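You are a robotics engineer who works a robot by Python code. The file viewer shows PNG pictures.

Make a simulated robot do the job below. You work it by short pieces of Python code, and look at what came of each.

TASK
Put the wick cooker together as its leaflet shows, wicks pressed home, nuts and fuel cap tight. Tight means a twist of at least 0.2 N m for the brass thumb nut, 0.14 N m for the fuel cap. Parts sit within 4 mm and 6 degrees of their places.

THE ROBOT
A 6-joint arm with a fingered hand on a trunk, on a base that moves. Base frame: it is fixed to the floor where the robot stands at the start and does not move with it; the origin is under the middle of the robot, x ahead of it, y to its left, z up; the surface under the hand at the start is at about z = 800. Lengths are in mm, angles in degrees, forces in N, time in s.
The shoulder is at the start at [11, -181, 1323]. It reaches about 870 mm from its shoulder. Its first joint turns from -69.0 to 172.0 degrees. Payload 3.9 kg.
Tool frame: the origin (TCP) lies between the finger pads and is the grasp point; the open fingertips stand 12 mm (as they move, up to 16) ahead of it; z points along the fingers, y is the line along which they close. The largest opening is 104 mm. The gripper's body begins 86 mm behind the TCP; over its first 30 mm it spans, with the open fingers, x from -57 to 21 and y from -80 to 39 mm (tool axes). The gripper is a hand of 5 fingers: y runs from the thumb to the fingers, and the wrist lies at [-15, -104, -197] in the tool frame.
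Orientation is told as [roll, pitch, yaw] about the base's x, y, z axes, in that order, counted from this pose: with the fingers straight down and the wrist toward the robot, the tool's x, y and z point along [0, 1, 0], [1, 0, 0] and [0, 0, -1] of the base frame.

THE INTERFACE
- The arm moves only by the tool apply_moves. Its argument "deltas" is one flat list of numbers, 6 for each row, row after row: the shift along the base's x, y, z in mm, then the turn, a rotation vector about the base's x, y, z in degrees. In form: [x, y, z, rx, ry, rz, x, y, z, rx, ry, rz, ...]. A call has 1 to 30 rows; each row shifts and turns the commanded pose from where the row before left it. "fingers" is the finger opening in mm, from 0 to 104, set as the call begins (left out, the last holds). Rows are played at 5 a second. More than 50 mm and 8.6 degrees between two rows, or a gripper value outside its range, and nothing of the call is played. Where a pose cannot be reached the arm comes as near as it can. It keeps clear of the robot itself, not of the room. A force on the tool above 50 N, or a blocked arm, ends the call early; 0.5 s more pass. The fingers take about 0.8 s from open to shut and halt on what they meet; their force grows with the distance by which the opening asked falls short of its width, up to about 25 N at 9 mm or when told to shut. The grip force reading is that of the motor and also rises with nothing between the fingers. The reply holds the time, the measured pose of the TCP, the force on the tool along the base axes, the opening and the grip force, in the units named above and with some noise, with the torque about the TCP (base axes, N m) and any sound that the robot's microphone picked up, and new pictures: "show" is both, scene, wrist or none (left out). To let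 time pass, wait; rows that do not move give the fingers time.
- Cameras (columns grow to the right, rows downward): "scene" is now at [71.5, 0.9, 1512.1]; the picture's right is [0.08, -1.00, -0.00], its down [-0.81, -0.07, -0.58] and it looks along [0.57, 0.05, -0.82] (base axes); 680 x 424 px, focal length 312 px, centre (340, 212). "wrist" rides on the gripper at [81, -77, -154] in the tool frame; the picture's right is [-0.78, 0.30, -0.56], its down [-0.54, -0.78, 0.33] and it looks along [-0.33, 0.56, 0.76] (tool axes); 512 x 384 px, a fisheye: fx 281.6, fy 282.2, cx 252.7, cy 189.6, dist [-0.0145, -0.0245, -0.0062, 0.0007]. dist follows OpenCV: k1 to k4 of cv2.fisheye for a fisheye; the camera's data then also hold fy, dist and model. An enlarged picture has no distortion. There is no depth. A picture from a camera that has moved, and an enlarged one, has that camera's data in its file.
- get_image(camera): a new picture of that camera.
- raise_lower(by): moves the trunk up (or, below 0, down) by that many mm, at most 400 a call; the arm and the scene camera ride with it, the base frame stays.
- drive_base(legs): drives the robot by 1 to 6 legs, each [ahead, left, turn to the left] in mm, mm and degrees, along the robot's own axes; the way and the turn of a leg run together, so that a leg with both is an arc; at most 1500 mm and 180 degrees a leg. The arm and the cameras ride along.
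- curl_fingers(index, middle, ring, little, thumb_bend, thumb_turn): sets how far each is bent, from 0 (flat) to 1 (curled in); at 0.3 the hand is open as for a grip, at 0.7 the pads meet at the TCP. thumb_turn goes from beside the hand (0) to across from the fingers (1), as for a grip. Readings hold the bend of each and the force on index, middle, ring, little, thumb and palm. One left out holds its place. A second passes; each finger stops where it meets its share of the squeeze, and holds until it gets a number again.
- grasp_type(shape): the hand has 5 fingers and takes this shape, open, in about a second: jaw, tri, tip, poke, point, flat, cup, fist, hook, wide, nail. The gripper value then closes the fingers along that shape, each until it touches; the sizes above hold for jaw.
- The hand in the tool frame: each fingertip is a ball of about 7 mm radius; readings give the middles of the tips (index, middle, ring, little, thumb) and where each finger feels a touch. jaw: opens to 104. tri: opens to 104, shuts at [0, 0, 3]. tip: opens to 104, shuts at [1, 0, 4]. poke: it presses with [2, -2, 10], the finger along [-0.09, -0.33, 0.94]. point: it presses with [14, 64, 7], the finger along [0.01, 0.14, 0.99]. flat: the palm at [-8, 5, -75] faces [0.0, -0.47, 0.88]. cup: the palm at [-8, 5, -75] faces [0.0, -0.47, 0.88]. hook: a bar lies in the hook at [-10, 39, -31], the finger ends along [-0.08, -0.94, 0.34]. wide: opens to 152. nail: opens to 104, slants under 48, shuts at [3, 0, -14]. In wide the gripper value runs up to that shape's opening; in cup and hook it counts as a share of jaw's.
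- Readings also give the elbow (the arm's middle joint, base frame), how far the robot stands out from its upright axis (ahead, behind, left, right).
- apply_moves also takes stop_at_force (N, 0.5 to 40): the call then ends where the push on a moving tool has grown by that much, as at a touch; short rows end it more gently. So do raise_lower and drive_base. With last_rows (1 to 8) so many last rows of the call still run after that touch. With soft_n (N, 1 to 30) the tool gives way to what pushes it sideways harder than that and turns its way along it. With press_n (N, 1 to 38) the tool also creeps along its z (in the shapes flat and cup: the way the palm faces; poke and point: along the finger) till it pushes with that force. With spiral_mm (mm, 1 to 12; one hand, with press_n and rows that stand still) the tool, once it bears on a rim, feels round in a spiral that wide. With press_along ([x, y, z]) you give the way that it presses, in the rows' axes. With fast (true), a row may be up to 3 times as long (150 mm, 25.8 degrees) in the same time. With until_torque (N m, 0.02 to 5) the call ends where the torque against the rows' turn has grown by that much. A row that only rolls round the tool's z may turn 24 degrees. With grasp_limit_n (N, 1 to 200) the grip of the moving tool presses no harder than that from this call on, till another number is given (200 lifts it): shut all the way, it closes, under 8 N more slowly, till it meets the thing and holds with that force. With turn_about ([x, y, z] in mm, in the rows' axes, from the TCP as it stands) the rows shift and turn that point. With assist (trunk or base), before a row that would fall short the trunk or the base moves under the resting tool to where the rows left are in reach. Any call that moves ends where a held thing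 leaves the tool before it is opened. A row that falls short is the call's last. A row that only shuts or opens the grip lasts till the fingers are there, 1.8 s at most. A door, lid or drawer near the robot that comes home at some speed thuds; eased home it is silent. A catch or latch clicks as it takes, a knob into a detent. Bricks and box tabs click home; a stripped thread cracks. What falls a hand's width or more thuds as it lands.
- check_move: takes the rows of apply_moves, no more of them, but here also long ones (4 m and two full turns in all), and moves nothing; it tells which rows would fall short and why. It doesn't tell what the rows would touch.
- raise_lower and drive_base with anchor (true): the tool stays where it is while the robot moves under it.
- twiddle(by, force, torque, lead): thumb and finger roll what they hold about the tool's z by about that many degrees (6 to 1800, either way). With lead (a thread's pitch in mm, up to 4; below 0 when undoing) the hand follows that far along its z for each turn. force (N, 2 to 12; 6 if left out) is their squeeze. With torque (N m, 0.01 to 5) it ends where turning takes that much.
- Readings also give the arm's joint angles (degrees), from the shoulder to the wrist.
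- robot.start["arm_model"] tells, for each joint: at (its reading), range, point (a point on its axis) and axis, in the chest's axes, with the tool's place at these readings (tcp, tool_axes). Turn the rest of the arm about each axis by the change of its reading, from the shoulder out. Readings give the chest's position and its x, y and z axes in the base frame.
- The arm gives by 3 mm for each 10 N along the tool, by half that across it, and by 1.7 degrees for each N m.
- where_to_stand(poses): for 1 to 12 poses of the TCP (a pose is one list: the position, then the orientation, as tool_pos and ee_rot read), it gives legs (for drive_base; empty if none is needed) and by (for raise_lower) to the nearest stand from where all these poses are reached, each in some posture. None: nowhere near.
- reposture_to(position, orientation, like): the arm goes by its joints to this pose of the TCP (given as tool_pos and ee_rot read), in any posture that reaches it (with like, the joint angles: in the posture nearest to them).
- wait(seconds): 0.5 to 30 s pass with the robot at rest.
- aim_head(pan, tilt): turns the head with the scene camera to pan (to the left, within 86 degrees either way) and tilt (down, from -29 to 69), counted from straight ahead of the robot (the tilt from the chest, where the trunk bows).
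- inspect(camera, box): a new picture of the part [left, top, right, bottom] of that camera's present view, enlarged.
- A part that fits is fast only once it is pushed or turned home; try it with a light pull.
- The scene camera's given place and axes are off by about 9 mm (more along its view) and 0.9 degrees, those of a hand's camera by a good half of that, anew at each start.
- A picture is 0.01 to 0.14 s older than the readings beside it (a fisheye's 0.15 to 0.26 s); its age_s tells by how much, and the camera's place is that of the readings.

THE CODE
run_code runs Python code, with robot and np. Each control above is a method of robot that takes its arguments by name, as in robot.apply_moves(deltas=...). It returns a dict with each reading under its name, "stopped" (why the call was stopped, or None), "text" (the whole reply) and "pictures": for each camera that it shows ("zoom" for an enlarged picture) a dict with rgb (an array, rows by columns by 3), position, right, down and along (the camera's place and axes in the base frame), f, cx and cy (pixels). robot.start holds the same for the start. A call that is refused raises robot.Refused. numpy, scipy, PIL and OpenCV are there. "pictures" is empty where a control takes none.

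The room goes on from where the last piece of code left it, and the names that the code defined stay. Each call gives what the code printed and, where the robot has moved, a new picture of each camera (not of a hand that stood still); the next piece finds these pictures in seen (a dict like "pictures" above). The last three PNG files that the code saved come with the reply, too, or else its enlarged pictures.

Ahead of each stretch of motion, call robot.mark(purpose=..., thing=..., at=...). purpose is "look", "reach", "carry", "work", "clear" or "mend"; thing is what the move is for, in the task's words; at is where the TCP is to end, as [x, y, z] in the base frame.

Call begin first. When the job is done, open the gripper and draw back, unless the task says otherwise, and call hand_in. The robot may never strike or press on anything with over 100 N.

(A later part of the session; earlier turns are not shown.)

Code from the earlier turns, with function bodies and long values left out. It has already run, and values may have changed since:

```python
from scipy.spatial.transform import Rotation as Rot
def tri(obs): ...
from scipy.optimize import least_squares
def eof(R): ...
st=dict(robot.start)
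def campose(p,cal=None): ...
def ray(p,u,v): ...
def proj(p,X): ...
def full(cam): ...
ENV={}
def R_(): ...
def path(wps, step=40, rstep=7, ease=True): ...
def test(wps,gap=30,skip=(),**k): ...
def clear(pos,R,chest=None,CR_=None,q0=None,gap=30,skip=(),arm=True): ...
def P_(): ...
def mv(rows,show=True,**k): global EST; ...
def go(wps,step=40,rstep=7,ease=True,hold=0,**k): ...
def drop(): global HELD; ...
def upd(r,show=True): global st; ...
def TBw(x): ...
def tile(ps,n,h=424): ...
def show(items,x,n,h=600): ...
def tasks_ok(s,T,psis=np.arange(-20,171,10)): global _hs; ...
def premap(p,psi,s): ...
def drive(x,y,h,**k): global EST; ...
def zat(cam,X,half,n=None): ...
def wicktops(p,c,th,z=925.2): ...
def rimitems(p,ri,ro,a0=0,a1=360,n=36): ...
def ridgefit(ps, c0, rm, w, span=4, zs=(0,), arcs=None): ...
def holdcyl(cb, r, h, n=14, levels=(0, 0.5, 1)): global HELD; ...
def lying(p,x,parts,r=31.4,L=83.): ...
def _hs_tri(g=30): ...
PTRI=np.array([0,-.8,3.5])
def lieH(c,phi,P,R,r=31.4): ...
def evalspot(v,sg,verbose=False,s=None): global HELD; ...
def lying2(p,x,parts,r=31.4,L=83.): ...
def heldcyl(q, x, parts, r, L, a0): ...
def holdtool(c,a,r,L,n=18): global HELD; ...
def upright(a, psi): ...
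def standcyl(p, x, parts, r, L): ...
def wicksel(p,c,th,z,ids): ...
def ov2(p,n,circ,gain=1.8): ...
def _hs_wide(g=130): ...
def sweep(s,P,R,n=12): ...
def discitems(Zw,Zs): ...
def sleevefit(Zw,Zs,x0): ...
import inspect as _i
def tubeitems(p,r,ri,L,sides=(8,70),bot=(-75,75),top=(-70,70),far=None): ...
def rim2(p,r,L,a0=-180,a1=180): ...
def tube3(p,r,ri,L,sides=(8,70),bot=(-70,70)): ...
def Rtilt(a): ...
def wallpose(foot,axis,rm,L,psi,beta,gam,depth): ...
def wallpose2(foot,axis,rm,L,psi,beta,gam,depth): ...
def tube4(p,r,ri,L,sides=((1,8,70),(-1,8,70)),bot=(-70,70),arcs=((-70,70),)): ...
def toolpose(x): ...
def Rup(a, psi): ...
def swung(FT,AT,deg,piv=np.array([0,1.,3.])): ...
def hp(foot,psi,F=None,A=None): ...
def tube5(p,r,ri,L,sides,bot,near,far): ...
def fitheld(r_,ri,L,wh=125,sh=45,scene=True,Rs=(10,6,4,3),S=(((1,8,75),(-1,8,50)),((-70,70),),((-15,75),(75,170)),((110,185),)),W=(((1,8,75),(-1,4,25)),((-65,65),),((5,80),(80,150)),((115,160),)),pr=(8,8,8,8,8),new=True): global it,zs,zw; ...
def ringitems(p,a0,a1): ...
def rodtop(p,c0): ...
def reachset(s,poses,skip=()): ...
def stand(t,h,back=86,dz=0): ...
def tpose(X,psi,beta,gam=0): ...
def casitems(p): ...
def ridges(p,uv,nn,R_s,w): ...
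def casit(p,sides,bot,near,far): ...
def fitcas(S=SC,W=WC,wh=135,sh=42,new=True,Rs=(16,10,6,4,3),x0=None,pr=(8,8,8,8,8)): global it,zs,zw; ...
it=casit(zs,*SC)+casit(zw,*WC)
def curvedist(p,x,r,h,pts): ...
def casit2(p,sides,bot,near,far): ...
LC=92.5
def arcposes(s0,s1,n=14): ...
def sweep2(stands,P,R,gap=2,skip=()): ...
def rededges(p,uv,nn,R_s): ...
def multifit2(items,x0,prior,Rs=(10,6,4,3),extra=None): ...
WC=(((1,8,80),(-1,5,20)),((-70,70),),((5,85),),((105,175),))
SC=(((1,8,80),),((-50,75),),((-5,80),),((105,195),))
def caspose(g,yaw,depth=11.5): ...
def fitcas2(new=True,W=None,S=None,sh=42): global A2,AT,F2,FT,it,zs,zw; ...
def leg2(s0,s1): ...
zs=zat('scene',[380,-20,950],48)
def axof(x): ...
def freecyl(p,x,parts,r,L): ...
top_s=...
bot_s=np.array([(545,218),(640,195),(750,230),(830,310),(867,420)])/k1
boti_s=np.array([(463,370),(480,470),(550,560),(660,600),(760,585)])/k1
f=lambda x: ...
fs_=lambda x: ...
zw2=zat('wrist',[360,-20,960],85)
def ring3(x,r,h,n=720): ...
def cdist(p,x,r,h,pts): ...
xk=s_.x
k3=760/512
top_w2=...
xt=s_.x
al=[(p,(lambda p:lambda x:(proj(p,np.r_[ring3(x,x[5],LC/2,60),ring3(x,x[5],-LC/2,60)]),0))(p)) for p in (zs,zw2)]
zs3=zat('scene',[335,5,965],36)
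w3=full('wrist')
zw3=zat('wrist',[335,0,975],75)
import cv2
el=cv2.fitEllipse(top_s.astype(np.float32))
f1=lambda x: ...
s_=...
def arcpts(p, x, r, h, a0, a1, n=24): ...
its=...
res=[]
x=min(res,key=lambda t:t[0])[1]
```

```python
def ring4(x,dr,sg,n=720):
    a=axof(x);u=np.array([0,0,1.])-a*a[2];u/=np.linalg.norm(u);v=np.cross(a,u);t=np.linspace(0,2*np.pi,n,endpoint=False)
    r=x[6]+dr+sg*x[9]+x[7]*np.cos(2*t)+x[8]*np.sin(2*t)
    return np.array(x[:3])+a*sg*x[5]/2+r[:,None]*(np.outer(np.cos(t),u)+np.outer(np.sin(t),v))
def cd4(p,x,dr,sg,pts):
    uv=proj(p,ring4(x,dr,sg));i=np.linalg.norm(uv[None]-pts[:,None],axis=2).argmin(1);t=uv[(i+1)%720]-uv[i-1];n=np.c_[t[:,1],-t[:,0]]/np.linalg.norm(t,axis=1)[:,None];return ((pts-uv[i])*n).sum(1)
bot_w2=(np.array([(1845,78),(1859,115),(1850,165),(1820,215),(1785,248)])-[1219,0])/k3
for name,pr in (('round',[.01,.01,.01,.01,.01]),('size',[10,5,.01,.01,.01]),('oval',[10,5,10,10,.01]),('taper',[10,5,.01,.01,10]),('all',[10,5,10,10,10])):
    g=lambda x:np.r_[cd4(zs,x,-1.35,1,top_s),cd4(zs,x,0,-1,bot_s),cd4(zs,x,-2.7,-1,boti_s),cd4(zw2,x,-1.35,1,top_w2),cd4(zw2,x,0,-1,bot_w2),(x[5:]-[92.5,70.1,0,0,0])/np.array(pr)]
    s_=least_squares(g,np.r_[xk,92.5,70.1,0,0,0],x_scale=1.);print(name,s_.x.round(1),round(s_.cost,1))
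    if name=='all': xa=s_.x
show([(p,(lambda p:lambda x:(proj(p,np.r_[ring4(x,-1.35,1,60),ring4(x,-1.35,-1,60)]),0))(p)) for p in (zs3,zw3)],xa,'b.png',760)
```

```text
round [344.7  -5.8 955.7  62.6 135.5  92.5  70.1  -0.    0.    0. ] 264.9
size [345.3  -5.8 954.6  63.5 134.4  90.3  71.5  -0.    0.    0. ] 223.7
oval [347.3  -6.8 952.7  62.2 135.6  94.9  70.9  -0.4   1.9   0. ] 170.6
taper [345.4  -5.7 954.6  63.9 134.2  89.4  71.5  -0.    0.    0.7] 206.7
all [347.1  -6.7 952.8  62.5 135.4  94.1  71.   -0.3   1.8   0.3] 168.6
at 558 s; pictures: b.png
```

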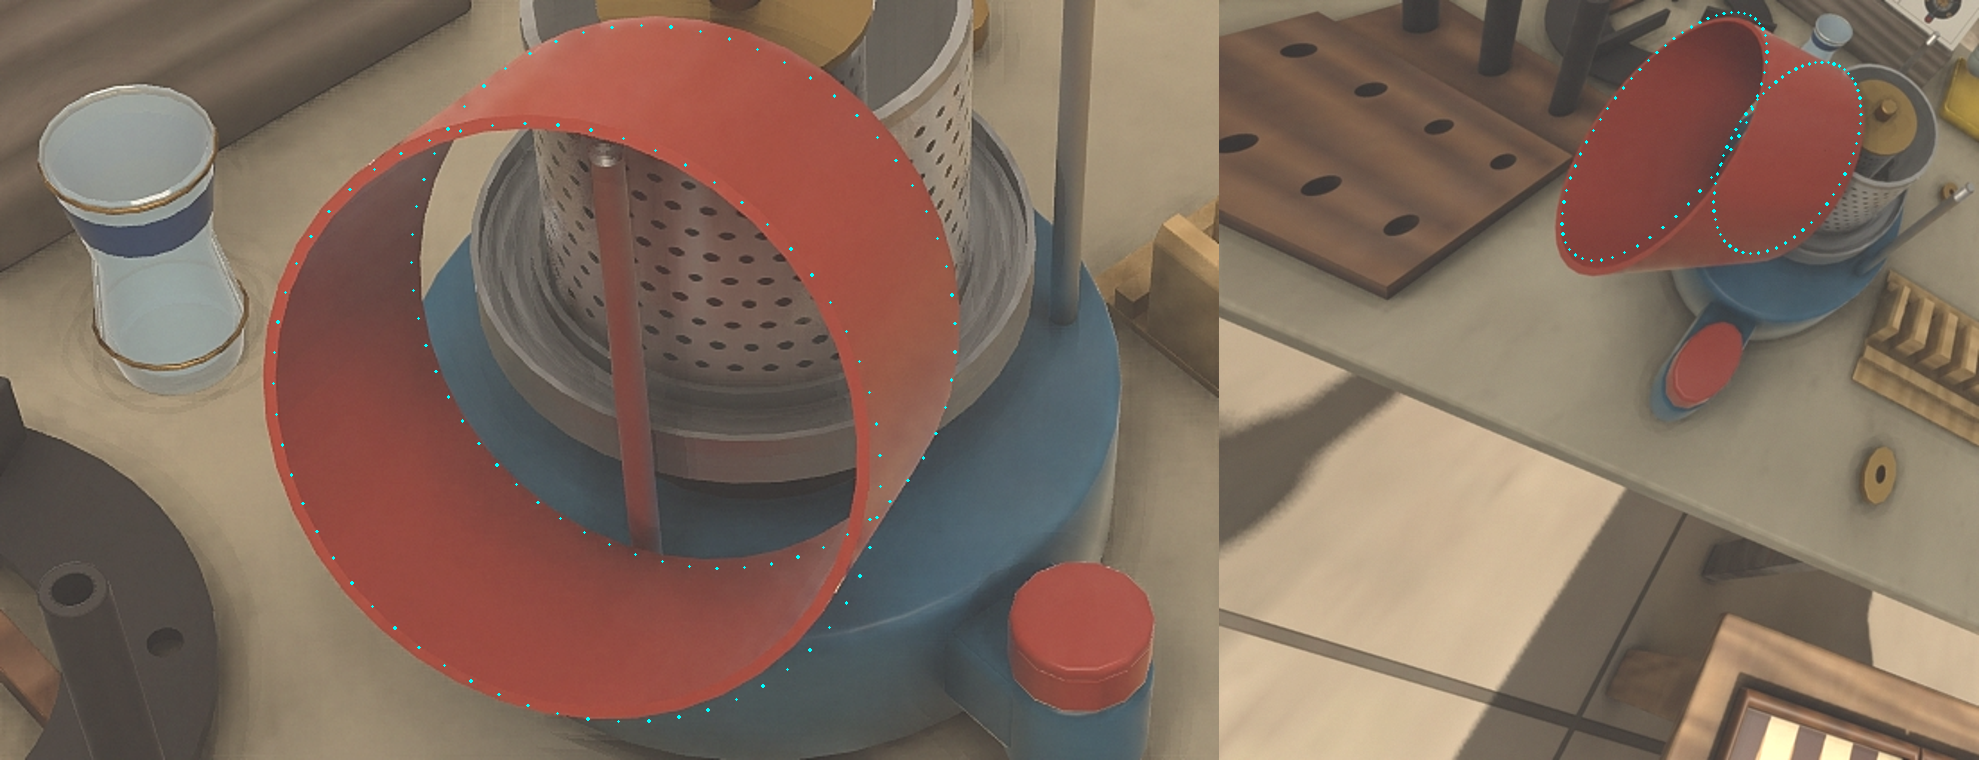

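```python
def ellpts(pts,n):
    (cx,cy),(a,b),an=cv2.fitEllipse(pts.astype(np.float32));t=np.linspace(0,2*np.pi,n,endpoint=False);an=np.radians(an)
    return np.c_[cx+a/2*np.cos(t)*np.cos(an)-b/2*np.sin(t)*np.sin(an),cy+a/2*np.cos(t)*np.sin(an)+b/2*np.sin(t)*np.cos(an)]
Es=ellpts(top_s,24);Ew=ellpts(top_w2,720)
ow=ray(zw2,0,0)[0];Dw=np.array([ray(zw2,*q)[1] for q in Ew]);print('wrist cam',ow,'scene cam',ray(zs,0,0)[0])
for q in Es:
    o,d=ray(zs,*q);n=np.cross(d,ow-o);n/=np.linalg.norm(n);s=Dw@n;idx=np.where(s*np.roll(s,-1)<0)[0]
    print(q.round(),[tri([(zs,*q),(zw2,*Ew[i])])[0].round().tolist() for i in idx], round(np.abs(s).min()*300,1))
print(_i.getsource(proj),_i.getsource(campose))
```

```text
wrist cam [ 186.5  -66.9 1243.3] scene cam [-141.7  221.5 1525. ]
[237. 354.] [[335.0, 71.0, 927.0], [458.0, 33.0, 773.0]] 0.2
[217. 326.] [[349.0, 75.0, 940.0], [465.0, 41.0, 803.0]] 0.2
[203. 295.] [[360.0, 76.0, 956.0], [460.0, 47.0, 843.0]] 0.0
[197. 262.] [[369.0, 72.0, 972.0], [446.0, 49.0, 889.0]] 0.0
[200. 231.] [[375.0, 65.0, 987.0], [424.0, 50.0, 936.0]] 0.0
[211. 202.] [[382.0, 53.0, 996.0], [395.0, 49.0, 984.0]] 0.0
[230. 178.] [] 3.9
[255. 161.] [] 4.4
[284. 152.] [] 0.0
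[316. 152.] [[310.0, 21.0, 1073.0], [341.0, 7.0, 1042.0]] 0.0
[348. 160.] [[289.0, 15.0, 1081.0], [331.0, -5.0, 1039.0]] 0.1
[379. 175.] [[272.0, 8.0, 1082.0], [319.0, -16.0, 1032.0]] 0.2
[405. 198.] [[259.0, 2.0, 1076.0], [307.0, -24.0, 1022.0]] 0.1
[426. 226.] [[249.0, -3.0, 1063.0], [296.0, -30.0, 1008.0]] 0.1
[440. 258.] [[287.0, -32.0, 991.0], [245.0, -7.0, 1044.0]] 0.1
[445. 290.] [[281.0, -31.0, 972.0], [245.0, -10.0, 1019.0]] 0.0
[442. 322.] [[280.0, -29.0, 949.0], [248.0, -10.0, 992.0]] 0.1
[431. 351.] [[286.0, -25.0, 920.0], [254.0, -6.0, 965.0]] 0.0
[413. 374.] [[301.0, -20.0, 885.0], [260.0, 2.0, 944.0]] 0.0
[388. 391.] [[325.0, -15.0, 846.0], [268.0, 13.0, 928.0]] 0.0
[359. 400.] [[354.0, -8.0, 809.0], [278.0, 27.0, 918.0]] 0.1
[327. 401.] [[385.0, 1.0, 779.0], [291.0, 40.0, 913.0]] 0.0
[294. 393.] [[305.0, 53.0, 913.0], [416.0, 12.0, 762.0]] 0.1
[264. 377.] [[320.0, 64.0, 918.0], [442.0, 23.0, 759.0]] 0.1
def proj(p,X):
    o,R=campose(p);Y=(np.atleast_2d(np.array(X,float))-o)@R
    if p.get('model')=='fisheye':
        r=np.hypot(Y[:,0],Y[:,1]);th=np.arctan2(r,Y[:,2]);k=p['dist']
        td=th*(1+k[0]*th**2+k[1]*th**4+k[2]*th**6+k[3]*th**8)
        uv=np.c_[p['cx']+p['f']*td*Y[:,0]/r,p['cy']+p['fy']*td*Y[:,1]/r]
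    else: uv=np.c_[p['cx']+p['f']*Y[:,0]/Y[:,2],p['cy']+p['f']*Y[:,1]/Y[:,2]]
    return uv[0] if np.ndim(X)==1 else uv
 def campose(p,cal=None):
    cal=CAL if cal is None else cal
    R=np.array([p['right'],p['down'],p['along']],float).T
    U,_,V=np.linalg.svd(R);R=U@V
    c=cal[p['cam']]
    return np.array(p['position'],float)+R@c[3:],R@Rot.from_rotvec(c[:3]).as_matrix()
at 558 s; pictures: none, as the robot has not moved
```

```python
its=[(zs3,lambda x:arcpts(zs3,x,70.1,x[5]/2,50,255,40),0),(zs3,lambda x:arcpts(zs3,x,67.4,x[5]/2,-100,20),0),(zs3,lambda x:arcpts(zs3,x,70.1,-x[5]/2,-95,25),0),(zs3,lambda x:arcpts(zs3,x,67.4,-x[5]/2,85,205),0)]
res=[]
for x0 in (xk,np.r_[338,0,968,63,131],np.r_[340,-2,962,60,128]):
    x,e=multifit2(its,np.r_[x0,92.5],[15,15,15,10,10,5],(16,10,6,4,3));res.append((e,x));print(x.round(1),e)
x=min(res,key=lambda t:t[0])[1]
show([i[:2] for i in its]+[(w3,lambda x:(np.r_[arcpts(w3,x,68.75,x[5]/2,0,360,60)[0],arcpts(w3,x,68.75,-x[5]/2,0,360,60)[0]],0))],x,'b.png',760)
```

```text
[342.7  -2.9 960.3  63.4 133.1  90.4] 0.3236522143487216
[342.6  -2.8 960.4  63.4 133.1  90.4] 0.3340182023826368
[342.6  -2.8 960.4  63.4 133.1  90.3] 0.3314914013632626
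at 558 s; pictures: none, as the robot has not moved
```

View /workdir/runs/start0/b.png

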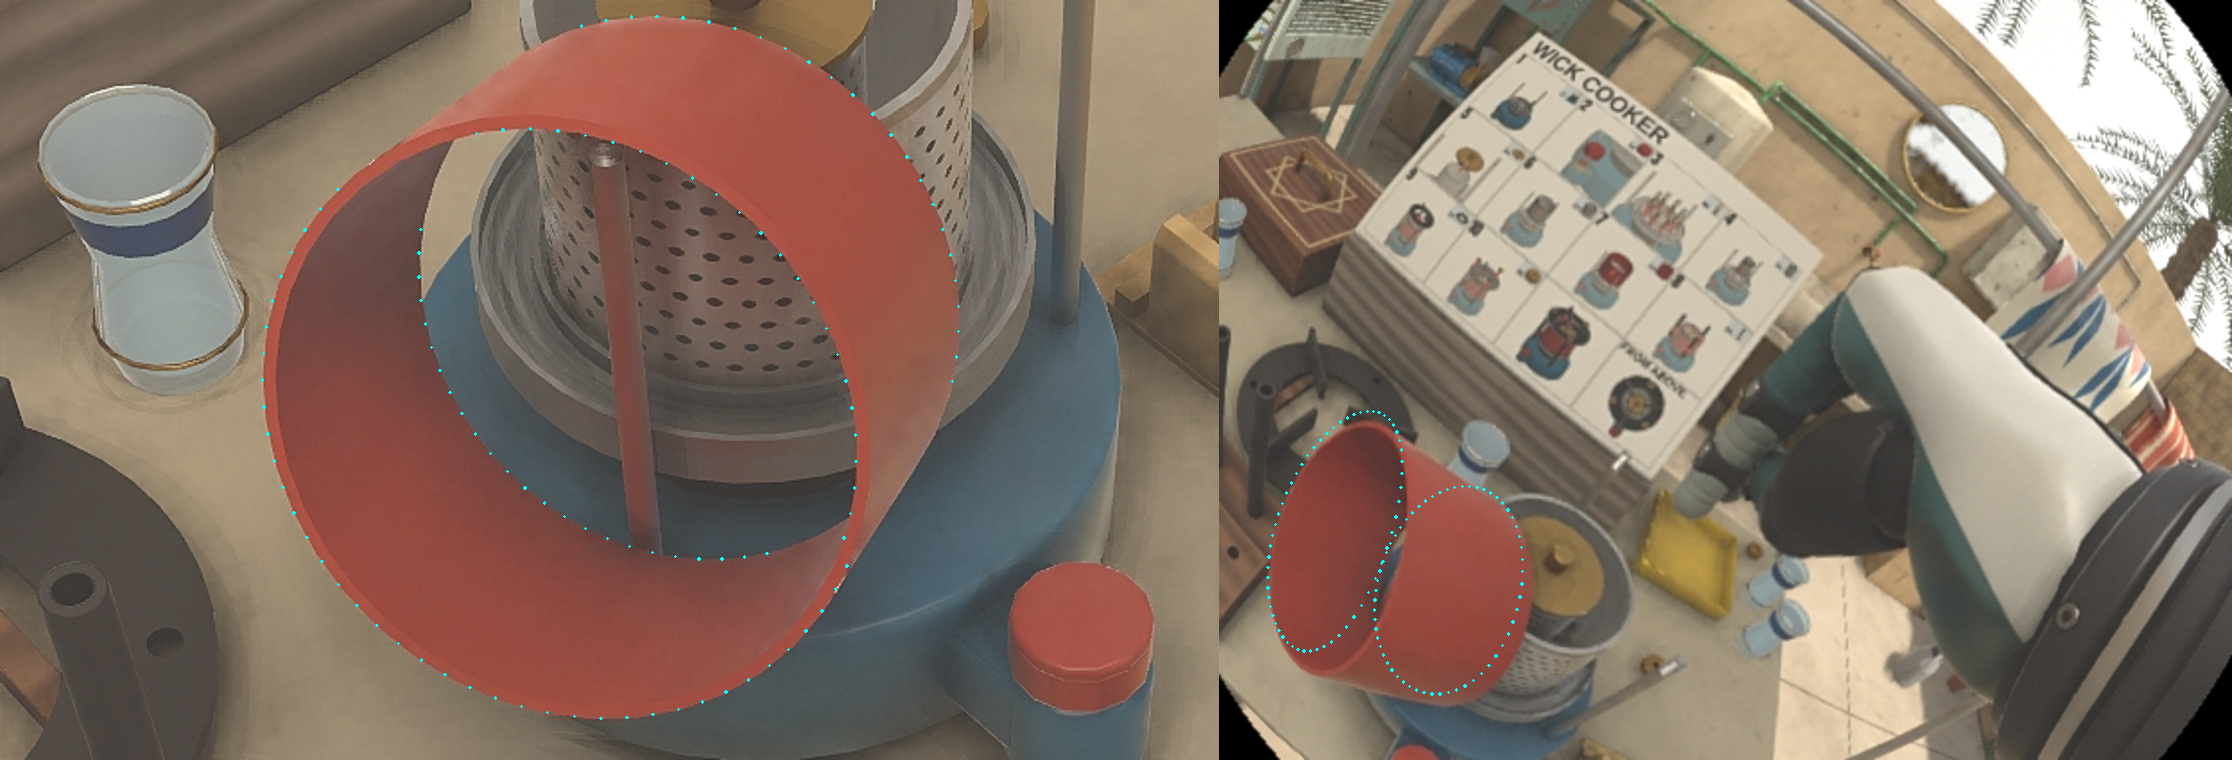

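```python
LC=92.;xk=np.array([345.,-4.5,957.5,63.,134.]);ak=axof(xk)
upk=np.array([0,0,1.])-ak*ak[2];upk/=np.linalg.norm(upk);sk=np.cross(ak,upk)   # sk: horizontal
hinge=xk[:3]-ak*LC/2+upk*68.75;hz=np.cross(ak,[0,0,1.]);hz/=np.linalg.norm(hz)
print(hinge,sk,hz)
def caspath(f,lift=48):
    Q=Rot.from_rotvec(hz*63*f,degrees=True).as_matrix();h=hinge+[0,0,lift*min(1,f*1.4)];return h+Q@(xk[:3]-hinge),Q
def pinch(phi,inside,grel,brel=0,depth=16):
    # phi: place on the top ring, 0 = highest; returns TCP pose in the hanging state
    rad=upk*np.cos(np.radians(phi))+sk*np.sin(np.radians(phi));X=xk[:3]+ak*(LC/2-depth)+68.75*rad
    y=-rad if inside=='fingers' else rad;z=-ak;Rn=np.c_[np.cross(y,z),y,z]
    Rr=Rn@Rot.from_euler('yx',[brel,grel],degrees=True).as_matrix();return X-Rr@PTRI,Rr
def carried(P,Rr,f,yaw=0):
    c,Q=caspath(f);Y=Rot.from_euler('z',yaw,degrees=True).as_matrix();return c+Y@Q@(P-xk[:3]),Y@Q@Rr
stands=[(t,h,b,dz) for t in (0,100,200,300,400) for h in (-30,-15,0,15,30,45) for b in (60,130,200) for dz in (30,)]
def evalopt(P,Rr,yawend):
    poses=[carried(P,Rr,f,yawend*f*f) for f in (0,.33,.66,1)]
    c,Q=caspath(1);P1,R1=poses[-1];off=P1-c
    poses+=[(np.array([413.2,-77.4,z+LC/2])+off,R1) for z in (1045,905)]
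    out=[]
    for t,h,b,dz in stands:
        m,Q=reachset(stand(t,h,b,dz),poses);out.append((round(m.min()),(t,h,b),m.round().tolist()))
    return sorted(out,reverse=True)[:3]
import time;t0=time.time()
for nm,args,ye in (('B',(0,'thumb',34),0),('A',(0,'fingers',-34),-35)):
    P,Rr=pinch(*args);print(nm,P.round(),eof(Rr).round(),evalopt(P,Rr,ye),round(time.time()-t0))
```

```text
[395.2 -56.4 997.9] [0.7 0.7 0. ] [ 0.7  0.7 -0. ]
Traceback (most recent call last):
  File "code266", line 25, in <module>
    P,Rr=pinch(*args);print(nm,P.round(),eof(Rr).round(),evalopt(P,Rr,ye),round(time.time()-t0))
                                                         ~~~~~~~^^^^^^^^^
  File "code266", line 21, in evalopt
    m,Q=reachset(stand(t,h,b,dz),poses);out.append((round(m.min()),(t,h,b),m.round().tolist()))
        ~~~~~~~~^^^^^^^^^^^^^^^^^^^^^^^
  File "code235", line 8, in reachset
    ch,Rb=standT(s);Q,e,pts,axs=ikv((P-ch)@Rb,Rb.T@Rs)
                                ~~~^^^^^^^^^^^^^^^^^^^
  File "code32", line 17, in ikv
    J=np.concatenate([np.cross(axs[:,idx],p[:,None]-pts[:,idx]),200*axs[:,idx]],2).transpose(0,2,1)
                               ~~~^^^^^^^
IndexError: index 354 is out of bounds for axis 1 with size 7
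at 558 s; pictures: none, as the robot has not moved
```

```python
idx=[0,1,3,4,5,6]
print(clear(P_(),R_())[1:],st['joint angles'])
t0=time.time()
for nm,args,ye in (('B',(0,'thumb',34),0),('A',(0,'fingers',-34),-35)):
    P,Rr=pinch(*args);print(nm,P.round(),eof(Rr).round(),evalopt(P,Rr,ye),round(time.time()-t0))
```

```text
(array([ 28.8,  31.5,   0. , 107.2,  56.6, -68.2, -14. ]), np.float64(2.8384763678093185e-13)) [29.2, 30.8, 0.0, 107.8, 55.7, -69.0, -13.6]
B [ 347.   -7. 1036.] [  0. -29. -46.] [(-61, (200, 30, 130), [-6.0, -61.0, 1.0, -4.0, -2.0, 15.0]), (-79, (400, 15, 60), [13.0, -77.0, -66.0, -3.0, -58.0, -79.0]), (-81, (200, 15, 200), [-31.0, 15.0, -51.0, -73.0, -67.0, -81.0])] 3
A [ 346.   -6. 1035.] [  0.  29. 134.] [(-111, (100, 45, 200), [10.0, -7.0, -59.0, -111.0, -24.0, -90.0]), (-114, (200, 30, 130), [0.0, 8.0, 2.0, -114.0, -97.0, -99.0]), (-117, (200, 30, 60), [-59.0, -81.0, -102.0, -117.0, -36.0, -64.0])] 7
at 558 s; pictures: none, as the robot has not moved
```

```python
stands=[(300,-9.5,137,0)]+[(t,h,b,0) for t in (200,300,400) for h in (-20,-5,10) for b in (86,180)]
for phi in (-50,-70,-90,-105):
  for brel in (0,20):
    P,Rr=pinch(phi,'fingers',-34,brel);psi_end=(134+phi)%360
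    ye=18-psi_end
    poses=[carried(P,Rr,f,ye*f*f) for f in (0,.33,.66,1)];c,Q=caspath(1);P1,R1=poses[-1];off=P1-c
    poses+=[(np.array([413.2,-77.4,z+LC/2])+off,R1) for z in (1045,905)]
    m,Q=reachset(stand(300,-9.5,137),poses)
    print(phi,brel,P.round(),eof(Rr).round(),'end',eof(R1).round(),'here',m.round(),Q[0].round(),clear(P,Rr,gap=30,arm=False)[0][0],evalopt(P,Rr,ye)[0])
```

```text
-50 0 [ 300.  -35. 1013.] [-44.  13.  93.] end [ -0. -34.  18.] here [21. 16. 23.  3. 23. 23.] [  19.   20.    0.  111.   55.  -91. -103.] (39, 'rodL', 'hand10') (17, (400, -5, 180), [28.0, 17.0, 28.0, 22.0, 32.0, 24.0])
-50 20 [ 301.  -35. 1013.] [-24.  13.  93.] end [ 20. -34.  18.] here [  1. -54.  11.  14.  39.  36.] [  32.   12.    0.   99.   44. -111.  -94.] (37, 'rodL', 'hand10') (0, (300, -20, 180), [4.0, -0.0, 6.0, 30.0, 38.0, 23.0])
-70 0 [285. -37. 994.] [-57.  -0.  83.] end [ -0. -34.  18.] here [16. 15. 12.  3. 23. 23.] [   3.   29.    0.  116.   65.  -59. -101.] (51, 'rodL', 'hand10') (22, (400, -5, 180), [32.0, 33.0, 29.0, 22.0, 32.0, 24.0])
-70 20 [285. -37. 995.] [-37.  -0.  83.] end [ 20. -34.  18.] here [22. 21. 28. 14. 39. 36.] [ 16.  25.   0. 110.  61. -84. -87.] (49, 'rodL', 'hand10') (19, (300, -5, 180), [27.0, 24.0, 32.0, 19.0, 38.0, 35.0])
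-90 0 [274. -32. 973.] [-67. -15.  75.] end [ -0. -34.  18.] here [11.  9.  5.  3. 23. 23.] [  -8.   29.    0.  115.   79.  -33. -112.] (60, 'rodL', 'hand10') (19, (400, -20, 180), [32.0, 39.0, 35.0, 33.0, 39.0, 19.0])
-90 20 [275. -32. 974.] [-47. -15.  75.] end [ 20. -34.  18.] here [19. 17. 17. 14. 39. 36.] [  1.  31.   0. 113.  73. -53. -89.] (58, 'rodL', 'hand10') (23, (300, -20, 180), [34.0, 31.0, 29.0, 30.0, 38.0, 23.0])
-105 0 [270. -24. 956.] [-74. -26.  71.] end [ -0. -34.  18.] here [-1.  7.  2.  3. 23. 23.] [ -11.   28.    0.  108.  115.  -21. -145.] (65, 'rodL', 'hand10') (19, (400, -20, 180), [20.0, 23.0, 29.0, 33.0, 39.0, 19.0])
-105 20 [270. -25. 957.] [-54. -26.  71.] end [ 20. -34.  18.] here [13. 12. 10. 14. 39. 36.] [  -6.   30.    0.  111.   86.  -35. -101.] (62, 'rodL', 'hand10') (23, (300, -20, 180), [33.0, 27.0, 26.0, 30.0, 38.0, 23.0])
at 558 s; pictures: none, as the robot has not moved
```

```python
_hs=_hs_wide
print(np.round(_hs(2))[[0,3,6,10,20,30,40,43]].tolist())
```

```text
[[6.0, 8.0, 3.0, 8.0], [6.0, 20.0, -12.0, 8.0], [8.0, 32.0, -33.0, 9.0], [-11.0, 8.0, 4.0, 8.0], [-28.0, 8.0, 0.0, 8.0], [-43.0, 6.0, -17.0, 8.0], [0.0, -9.0, 2.0, 9.0], [0.0, -17.0, -11.0, 10.0]]
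at 558 s; pictures: none, as the robot has not moved
```

```python
def tubed(W,c,a,solid=False):
    v=W-c;h=v@a;rr=np.linalg.norm(v-np.outer(h,a),axis=1);dh=np.abs(h)-LC/2;dr=(rr-70.1) if solid else np.abs(rr-68.75)-1.35
    return np.where((dh>0)|(dr>0),np.hypot(np.maximum(dh,0),np.maximum(dr,0)),np.maximum(dh,dr))
PJ=np.array([-2.,-.5,3.3])
def pinchj(phi,grel,brel,depth):
    rad=upk*np.cos(np.radians(phi))+sk*np.sin(np.radians(phi));X=xk[:3]+ak*(LC/2-depth)+68.75*rad
    y=-rad;z=-ak;Rn=np.c_[np.cross(y,z),y,z];Rr=Rn@Rot.from_euler('yx',[brel,grel],degrees=True).as_matrix();return X-Rr@PJ,Rr
PG,RG_=pinchj(-52,-34,0,19);print(PG,eof(RG_))
for g in (2,14,24,30):
    H=_hs(g);d=tubed(H[:,:3]@RG_.T+PG,xk[:3],ak)-H[:,3];print(g,[round(d[i]) for i in (0,3,6,10,13,20,23,30,33,40,43,46)],clear(PG,RG_,gap=g,arm=False)[0])
Rh=Rot.from_matrix(R_());rv=(Rot.from_matrix(RG_)*Rh.inv()).as_rotvec();Rf=lambda f:(Rot.from_rotvec(rv*f)*Rh).as_matrix()
wps=[([305,-40,1118],Rf(.5)),(PG+ak*62+[0,0,16],Rf(.93)),(PG+ak*42,RG_)]
ok,cl=test(wps,gap=30,step=30,rstep=7)
rows,poses=path(wps,30,7);q=st['joint angles'];H=_hs(30)
for pp,RR in poses:
    c,q,e=clear(pp,RR,gap=30,q0=q);print(pp.round(),c[0],round((tubed(H[:,:3]@RR.T+pp,xk[:3],ak,True)-H[:,3]).min()),q.round(),round(e,1))
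```

```text
[ 298.9  -38.1 1008.2] [-45.8  11.6  92.2]
2 [-2, 0, 21, -2, 0, -8, 0, 8, 17, -3, 10, 37] [(31, 'rodL', 'hand20'), (55, 'outer', 'hand40'), (75, 'inner', 'hand20')]
14 [3, 5, 23, 3, 5, -4, 3, 5, 17, 2, 14, 39] [(29, 'rodL', 'hand20'), (54, 'outer', 'hand40'), (75, 'inner', 'hand40')]
24 [7, 9, 24, 7, 9, 0, 6, 3, 18, 7, 18, 40] [(29, 'rodL', 'hand20'), (53, 'outer', 'hand40'), (74, 'inner', 'hand40')]
30 [9, 11, 25, 10, 11, 2, 8, 3, 19, 9, 20, 41] [(29, 'rodL', 'hand20'), (53, 'outer', 'hand40'), (74, 'inner', 'hand40')]
14 rows; every row is in reach ; clear [(62, 'rodL', 'hand20'), (88, 'rodL', 'hand10'), (90, 'outer', 'hand40'), (91, 'rodL', 'hand0')] q [ 14.  20.   0. 120.  54. -91. -97.]
[ 347.  -87. 1144.] (123, 'rodR', 'hand40') 115 [ 29.  32.   0. 108.  58. -69. -17.] 0.0
[ 340.  -78. 1142.] (122, 'rodL', 'hand40') 110 [ 28.  32.   0. 110.  59. -70. -23.] 0.0
[ 333.  -71. 1139.] (118, 'rodL', 'hand0') 105 [ 27.  32.   0. 111.  61. -72. -29.] 0.0
[ 326.  -63. 1135.] (111, 'rodL', 'hand0') 98 [ 26.  32.   0. 113.  62. -73. -34.] 0.0
[ 319.  -55. 1129.] (104, 'rodL', 'hand0') 90 [ 25.  32.   0. 114.  63. -75. -40.] 0.0
[ 312.  -47. 1123.] (98, 'rodL', 'hand0') 81 [ 24.  31.   0. 116.  63. -77. -46.] 0.0
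[ 304.  -39. 1117.] (94, 'rodL', 'hand0') 73 [ 23.  31.   0. 118.  63. -79. -52.] 0.0
[ 295.  -30. 1110.] (91, 'rodL', 'hand0') 67 [ 22.  30.   0. 120.  63. -81. -57.] 0.0
[ 285.  -21. 1100.] (89, 'rodL', 'hand10') 62 [ 20.  29.   0. 122.  62. -83. -63.] 0.0
[ 275.  -11. 1089.] (88, 'rodL', 'hand10') 58 [ 18.  27.   0. 124.  61. -86. -69.] 0.0
[ 266.   -3. 1075.] (88, 'rodL', 'hand10') 52 [ 16.  25.   0. 126.  59. -88. -76.] 0.0
[ 261.    1. 1059.] (86, 'rodL', 'hand20') 43 [ 15.  22.   0. 126.  57. -90. -84.] 0.0
[ 266.   -4. 1038.] (73, 'rodL', 'hand20') 24 [ 14.  21.   0. 123.  55. -91. -93.] 0.0
[ 273.  -11. 1027.] (62, 'rodL', 'hand20') 12 [ 14.  20.   0. 120.  54. -91. -97.] 0.0
at 558 s; pictures: scene, wrist
```

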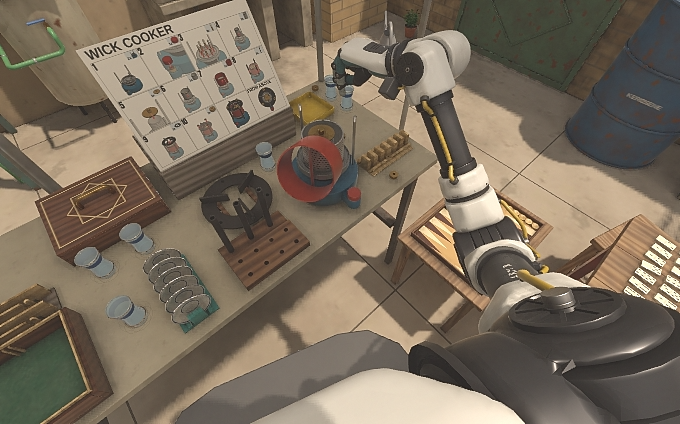

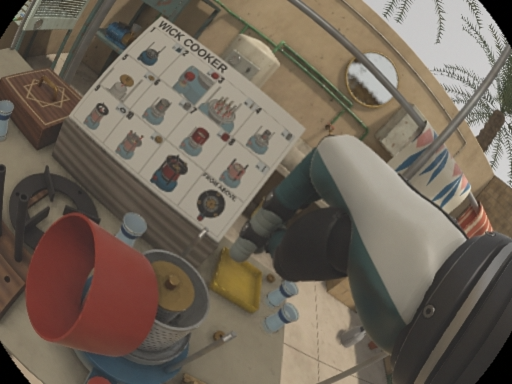

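```python
def pinchj(phi,grel,brel,depth,yaw=0):
    rad=upk*np.cos(np.radians(phi))+sk*np.sin(np.radians(phi));X=xk[:3]+ak*(LC/2-depth)+68.75*rad
    y=-rad;z=-ak;Rn=np.c_[np.cross(y,z),y,z];Rr=Rn@Rot.from_euler('yxz',[brel,grel,yaw],degrees=True).as_matrix();return X-Rr@PJ,Rr
for yaw in (-10,10):
    PG,RG_=pinchj(-54,-34,0,19,yaw);H=_hs(14);d=tubed(H[:,:3]@RG_.T+PG,xk[:3],ak)-H[:,3]
    print(yaw,PG.round(),eof(RG_).round(),(RG_.T@(xk[:3]-PG)).round(),[round(d[i]) for i in (0,10,20,30,40)])
PG,RG_=pinchj(-56,-34,0,19,-10)
rv=(Rot.from_matrix(RG_)*Rh.inv()).as_rotvec()
wps=[([305,-42,1112],Rf(.5)),(PG+ak*58+[0,0,14],Rf(.93)),(PG+ak*42,RG_)]
ok,cl=test(wps,gap=34,step=30,rstep=7)
rows,poses=path(wps,30,7);H=_hs(34);dc=min((tubed(H[:,:3]@RR.T+pp,xk[:3],ak,True)-H[:,3]).min() for pp,RR in poses);print(dc)
if ok and cl>20 and dc>8 and (RG_.T@(xk[:3]-PG))[0]<0:
    robot.mark(purpose="mend",thing="red casing",at=[round(v) for v in PG])
    r=upd(robot.grasp_type(shape="jaw"))
    r=go(wps,step=30,rstep=7,hold=3,fingers=34,grasp_limit_n=17);print(r['fingertips'])
    zs=zat('scene',[325,-10,985],48);zw=zat('wrist',xk[:3],150)
    show([(p,(lambda p:lambda x:(np.r_[arcpts(p,x,68.75,LC/2,0,360,60)[0],arcpts(p,x,68.75,-LC/2,0,360,60)[0]],0))(p)) for p in (zs,zw)],xk,'a.png',700)
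```

```text
-10 [ 297.  -39. 1007.] [-40.  16.  97.] [-14.  41.  64.] [1, 5, 1, -1, 3]
10 [ 297.  -38. 1006.] [-53.   4.  86.] [10. 41. 64.] [4, 1, -9, 10, 2]
14 rows; every row is in reach ; clear [(65, 'rodL', 'hand20'), (82, 'rodL', 'hand10'), (85, 'rodL', 'hand0'), (90, 'outer', 'hand40')] q [  18.   18.    0.  119.   52.  -99. -100.]
13.294348284760307
t 558.5 pos [349.6, -91.6, 1145.1] rot [0.4, -29.6, 20.5] F [0.8, 0.0, 0.5] M [-0.01, 0.0, 0.01] gap 97.1 ff [0.0, 0.0, 0.0, 0.1, 0.0, 0.0]  
t 562.6 pos [268.6, -12.9, 1024.4] rot [-41.7, 15.2, 95.8] F [-0.06, -0.15, -0.17] M [0.0, -0.01, -0.01] gap 33.1 ff [0.1, 0.1, 0.0, 0.1, 0.0, 0.0]  
[[6.2, 23.9, 5.0], [-12.0, 23.7, 3.9], [-27.4, 25.2, -0.4], [-43.1, 26.5, -11.6], [0.4, -25.1, 3.1]]
at 563 s; pictures: scene, wrist, a.png
```

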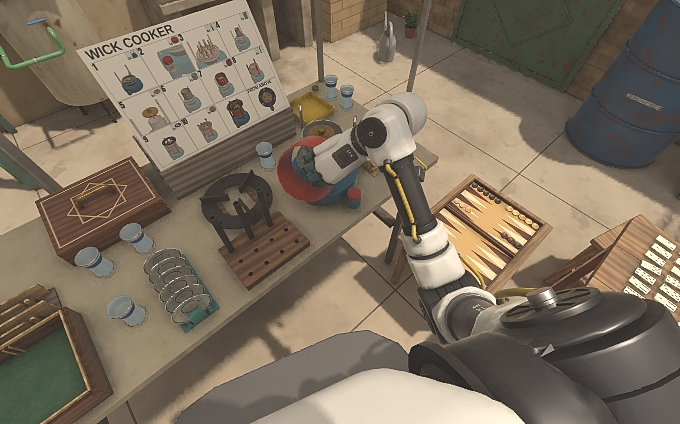

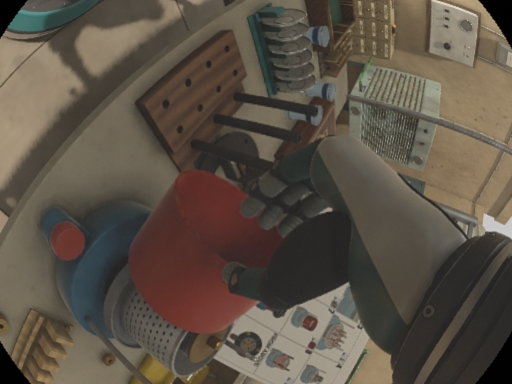

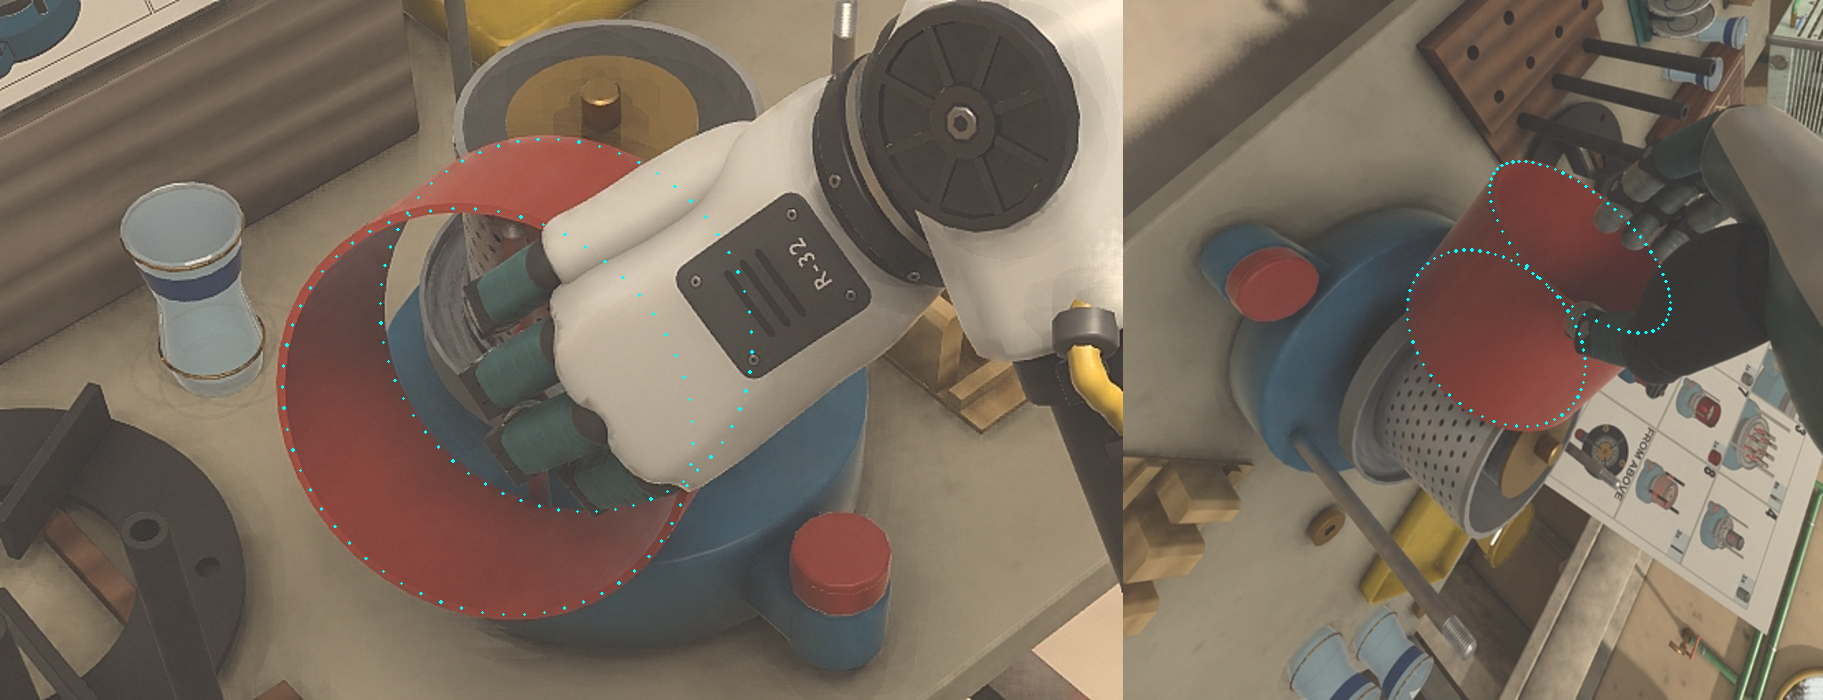

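```python
def xfoot(x): a=axof(x);return np.r_[np.array(x[:3])-a*LC/2,np.degrees(a[:2]/a[2])]
its=[(zs,lambda x:arcpts(zs,x,70.1,LC/2,50,200,30),0),(zs,lambda x:arcpts(zs,x,67.4,-LC/2,85,160),0),(zw,lambda x:standcyl(zw,xfoot(x),[('side',1,8,80),('arc',0,-70,65),('arc',LC,105,160)],70.1,LC),0)]
x,e=multifit2(its,xk,[5,5,5,4,4],(6,4,3));print(x.round(1),e)
xk=x;ak=axof(xk);upk=np.array([0,0,1.])-ak*ak[2];upk/=np.linalg.norm(upk);sk=np.cross(ak,upk)
PG,RG_=pinchj(-56,-34,0,18.5,-10);print(PG,eof(RG_))
r=go([(PG,RG_)],step=12,rstep=3,hold=1)
print(r.get('touch'))
if not r.get('touch') and np.abs(r['wrist_force']).max()<2.5:
    r=mv(np.zeros((6,6)),fingers=0,grasp_limit_n=17);print(r.get('touch'),r['fingertips'],r['finger forces'])
zs=zat('scene',[325,-10,985],48);zw=zat('wrist',xk[:3],150)
show([(p,(lambda p:lambda x:(np.r_[arcpts(p,x,68.75,LC/2,0,360,60)[0],arcpts(p,x,68.75,-LC/2,0,360,60)[0]],0))(p)) for p in (zs,zw)],xk,'a.png',700)
```

```text
[344.8  -3.7 958.6  62.8 133.6] 0.35728947237094266
[ 295.1  -37.6 1006.3] [-41.4  14.8  95.5]
t 564.1 pos [295.5, -37.4, 1005.9] rot [-41.6, 14.8, 95.7] F [0.0, 0.0, -1.1] M [0.01, 0.0, 0.0] gap 33.1 ff [0.0, 0.0, 0.0, 0.0, 0.1, 0.1]  
None
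t 566.3 pos [295.4, -37.8, 1005.7] rot [-41.5, 15.0, 95.5] F [0.05, 0.03, 0.08] M [-0.1, -0.05, -0.09] gap 1.1 ff [5.9, 2.5, 1.8, 0.1, 10.4, 0.0]  
[[9.5, 10.1, -9.0], [-11.0, -1.2, -0.4], [-29.3, 4.2, -2.5], None, [-0.3, -5.8, 6.0]] [[5.7, 6.8, 4.7], [-9.9, 4.0, 3.7], [-26.9, 7.3, -0.5], [-43.4, 17.0, -12.3], [-0.2, -9.2, 3.1]] [5.9, 2.5, 1.8, 0.1, 10.4, 0.0]
at 566 s; pictures: scene, wrist, a.png
```

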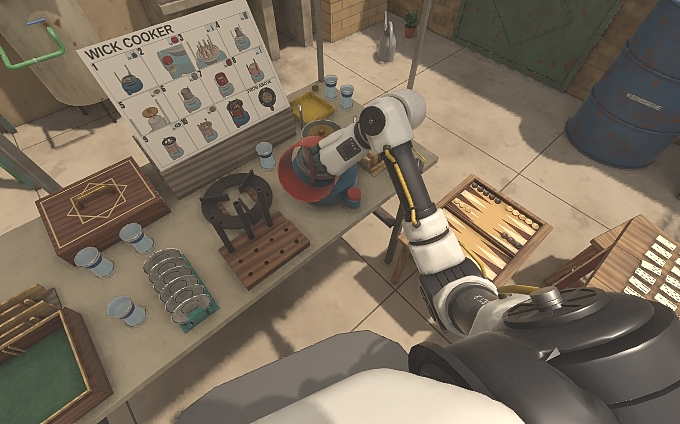

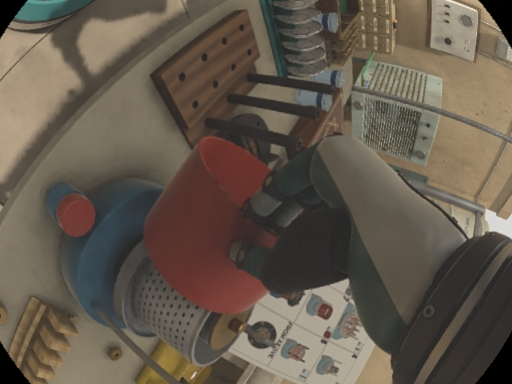

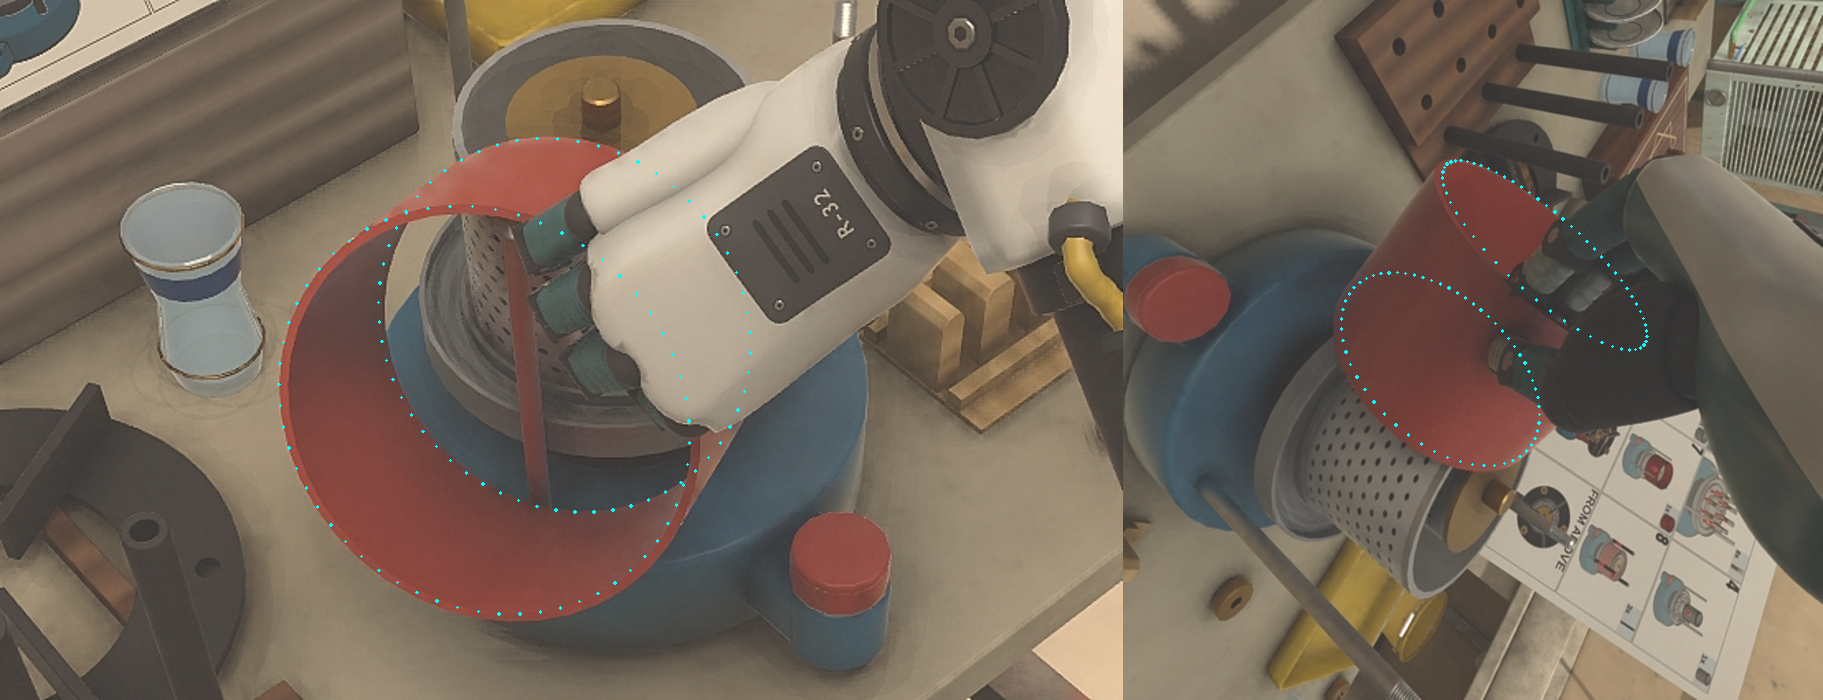

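```python
hinge=xk[:3]-ak*LC/2+upk*68.75;hz=np.cross(ak,[0,0,1.]);hz/=np.linalg.norm(hz)
FT,AT=toolpose(xfoot(xk));F2,A2=FT,AT;print(FT,AT*57.3)
PG0,RG0=P_(),R_()
def caspath(f):
    Q=Rot.from_rotvec(hz*xk[3]*f,degrees=True).as_matrix();h=hinge+[0,0,np.interp(f,[0,.1,.35,.7,1],[0,8,20,40,54])]+np.interp(f,[0,.1,1],[0,3,0])*np.array([-.69,.72,0]);return h+Q@(xk[:3]-hinge),Q
def envpts():
    W=[];lab=[];t=np.linspace(0,2*np.pi,60,endpoint=False)
    for k in('rodB','rodL','rodR','tube1','tube2'):
        c,rr,top=ENV[k];z=np.arange(856,top-rr+1,2.);W.append(np.c_[0*z+c[0],0*z+c[1],z,0*z+rr]);lab+=[k]*len(z)
    for k,z in(('outer',986.4),('outer',960),('outer',930),('inner',988),('knob',1002),('burner',906),('tank',856)):
        c,rr,_=ENV[k];W.append(np.c_[c[0]+rr*np.cos(t),c[1]+rr*np.sin(t),0*t+z,0*t]);lab+=[k]*60
    return np.concatenate(W),np.array(lab)
EW,EL=envpts()
def casclear(c,a):
    d=tubed(EW[:,:3],c,a)-EW[:,3];return sorted((round(float(d[EL==k].min())),str(k)) for k in set(EL))[:3]
def hand_at(f,yaw=0):
    c,Q=caspath(f);Y=Rot.from_euler('z',yaw,degrees=True).as_matrix();return c+Y@Q@(PG0-xk[:3]),Y@Q@RG0
drop();q=st['joint angles']
for f_ in (0,.05,.1,.2,.35,.5,.7,.85,1):
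    c,Q=caspath(f_);P,Rr=hand_at(f_,-45*max(0,f_-.35)/.65);cl_,q,e=clear(P,Rr,gap=2,q0=q)
    Y=Rot.from_euler('z',-45*max(0,f_-.35)/.65,degrees=True).as_matrix()
    print(f_,c.round(),casclear(c,Y@Q@ak),P.round(),eof(Rr).round(),cl_[0],q.round(),round(e,1))
```

```text
[-13.9  14.7 101.7] [ -0.1  31.9 -47.6]
0 [345.  -4. 959.] [(-1, 'outer'), (0, 'rodL'), (6, 'inner')] [ 295.  -38. 1006.] [-41.  15.  96.] (33, 'rodL', 'hand20') [  20.   19.    0.  110.   52.  -95. -104.] 0.0
0.05 [342.  -1. 967.] [(1, 'outer'), (6, 'rodL'), (11, 'inner')] [ 295.  -37. 1014.] [-40.  13.  96.] (33, 'rodL', 'hand20') [  22.   20.    0.  109.   56.  -97. -102.] 0.0
0.1 [340.   1. 975.] [(6, 'outer'), (12, 'rodL'), (15, 'inner')] [ 294.  -36. 1023.] [-38.  10.  96.] (35, 'rodL', 'hand20') [ 24.  21.   0. 108.  59. -99. -99.] 0.0
0.2 [338.   3. 988.] [(11, 'outer'), (20, 'inner'), (22, 'rodL')] [ 296.  -38. 1036.] [-34.   5.  97.] (39, 'rodL', 'hand20') [  28.   23.    0.  104.   65. -101.  -94.] 0.0
0.35 [ 337.    5. 1009.] [(21, 'outer'), (27, 'knob'), (28, 'inner')] [ 300.  -42. 1056.] [-28.  -3.  97.] (49, 'rodL', 'hand20') [  35.   25.    0.   96.   74. -105.  -89.] 0.0
0.5 [ 337.    5. 1031.] [(27, 'outer'), (32, 'knob'), (33, 'inner')] [ 296.  -41. 1076.] [-22. -10.  86.] (65, 'rodL', 'hand10') [  34.   28.    0.   98.   79. -100.  -74.] 0.0
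0.7 [ 339.    3. 1060.] [(39, 'knob'), (39, 'outer'), (43, 'inner')] [ 292.  -42. 1101.] [-14. -20.  70.] (87, 'rodL', 'hand10') [ 31.  34.   0. 101.  85. -89. -56.] 0.0
0.85 [ 342.   -1. 1080.] [(46, 'knob'), (51, 'outer'), (51, 'rodL')] [ 289.  -42. 1116.] [ -8. -27.  57.] (101, 'rodL', 'hand10') [ 27.  39.   0. 106.  89. -77. -44.] 0.0
1 [ 347.   -6. 1099.] [(54, 'knob'), (60, 'rodL'), (65, 'inner')] [ 287.  -43. 1129.] [ -0. -34.  43.] (114, 'rodL', 'hand10') [ 20.  45.   0. 111.  90. -62. -32.] 0.0
at 566 s; pictures: none, as the robot has not moved
```

```python
robot.mark(purpose="mend",thing="red casing",at=[299,-41,1050])
r=go([hand_at(f_) for f_ in (.05,.1,.2,.3)],step=9,rstep=3,hold=3)
print(r.get('touch'),r['fingertips'],r['finger forces'])
def fitcas3(W=None,S=None,sh=48,new=True,yaws=(-10,0,10),dg=(0,4)):
    global zs,zw,it,FT,AT,F2,A2
    c=P_()+R_()@FT;a=R_()@AT
    if new: zs=zat('scene',c+a*LC*.5,sh);zw=zat('wrist',c+a*LC*.5,140)
    it=casit(zw,*(W or WC));res=[]
    for yaw in yaws:
      for g in dg:
        Q=Rot.from_euler('x',g,degrees=True).as_matrix()@Rot.from_rotvec(AT*yaw,degrees=True).as_matrix();F=PJ+Q@(FT-PJ);A=Q@AT;c=P_()+R_()@F;a=R_()@A
        x,e=multifit2(it,np.r_[c,np.degrees(a[:2]/a[2])],(6,6,6,8,8),(14,9,6,4,3,2));res.append((e,x))
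    e,x=min(res,key=lambda t:t[0]);F,A=toolpose(x);ft=np.array(st['fingertips'])
    print('fit',x.round(1),round(e,2),'tool',F.round(1),(A*57.3).round(1),'tips below rim',(LC-(ft-F)@A).round(1),'r',np.linalg.norm(np.cross(ft-F,A),axis=1).round(1))
    al=[i[:2] for i in it];xs_=x
    its=casit(zs,*(S or SC))
    if S: xs_,es=multifit2(its,x,[6]*5,(10,6,4,3,2));print('scene',xs_.round(1),round(es,2))
    al=[(p,(lambda m:lambda x:m(xs_))(m)) for p,m,w in its]+al
    show(al,x,'a.png',640);FT,AT=F,A;F2,A2=F,A;return x
xh=fitcas3()
```

```text
t 568.6 pos [298.5, -42.1, 1049.8] rot [-30.0, -0.5, 96.7] F [-0.01, 0.09, -2.01] M [-0.09, 0.08, 0.0] gap 0.0 ff [7.8, 4.8, 3.2, 0.1, 14.6, 0.1]  
[[7.5, 0.9, 0.7], [-11.8, -1.0, 2.2], [-28.3, 2.6, -0.4], None, [0.4, -2.2, 3.7]] [[6.7, 4.3, 3.5], [-10.7, 3.1, 4.5], [-27.4, 6.7, -0.5], [-43.4, 17.0, -12.3], [0.9, -8.0, 2.0]] [7.8, 4.8, 3.2, 0.1, 14.6, 0.1]
fit [339.  -30.4 958.5 -18.7  36.6] 1.0 tool [ 9.6  5.3 99.8] [-13.1  31.7 -45.9] tips below rim [ 14.8  12.3   2.5 -16.4  19.1] r [57.6 56.  58.4 61.4 67.1]
at 569 s; pictures: scene, wrist, a.png
```

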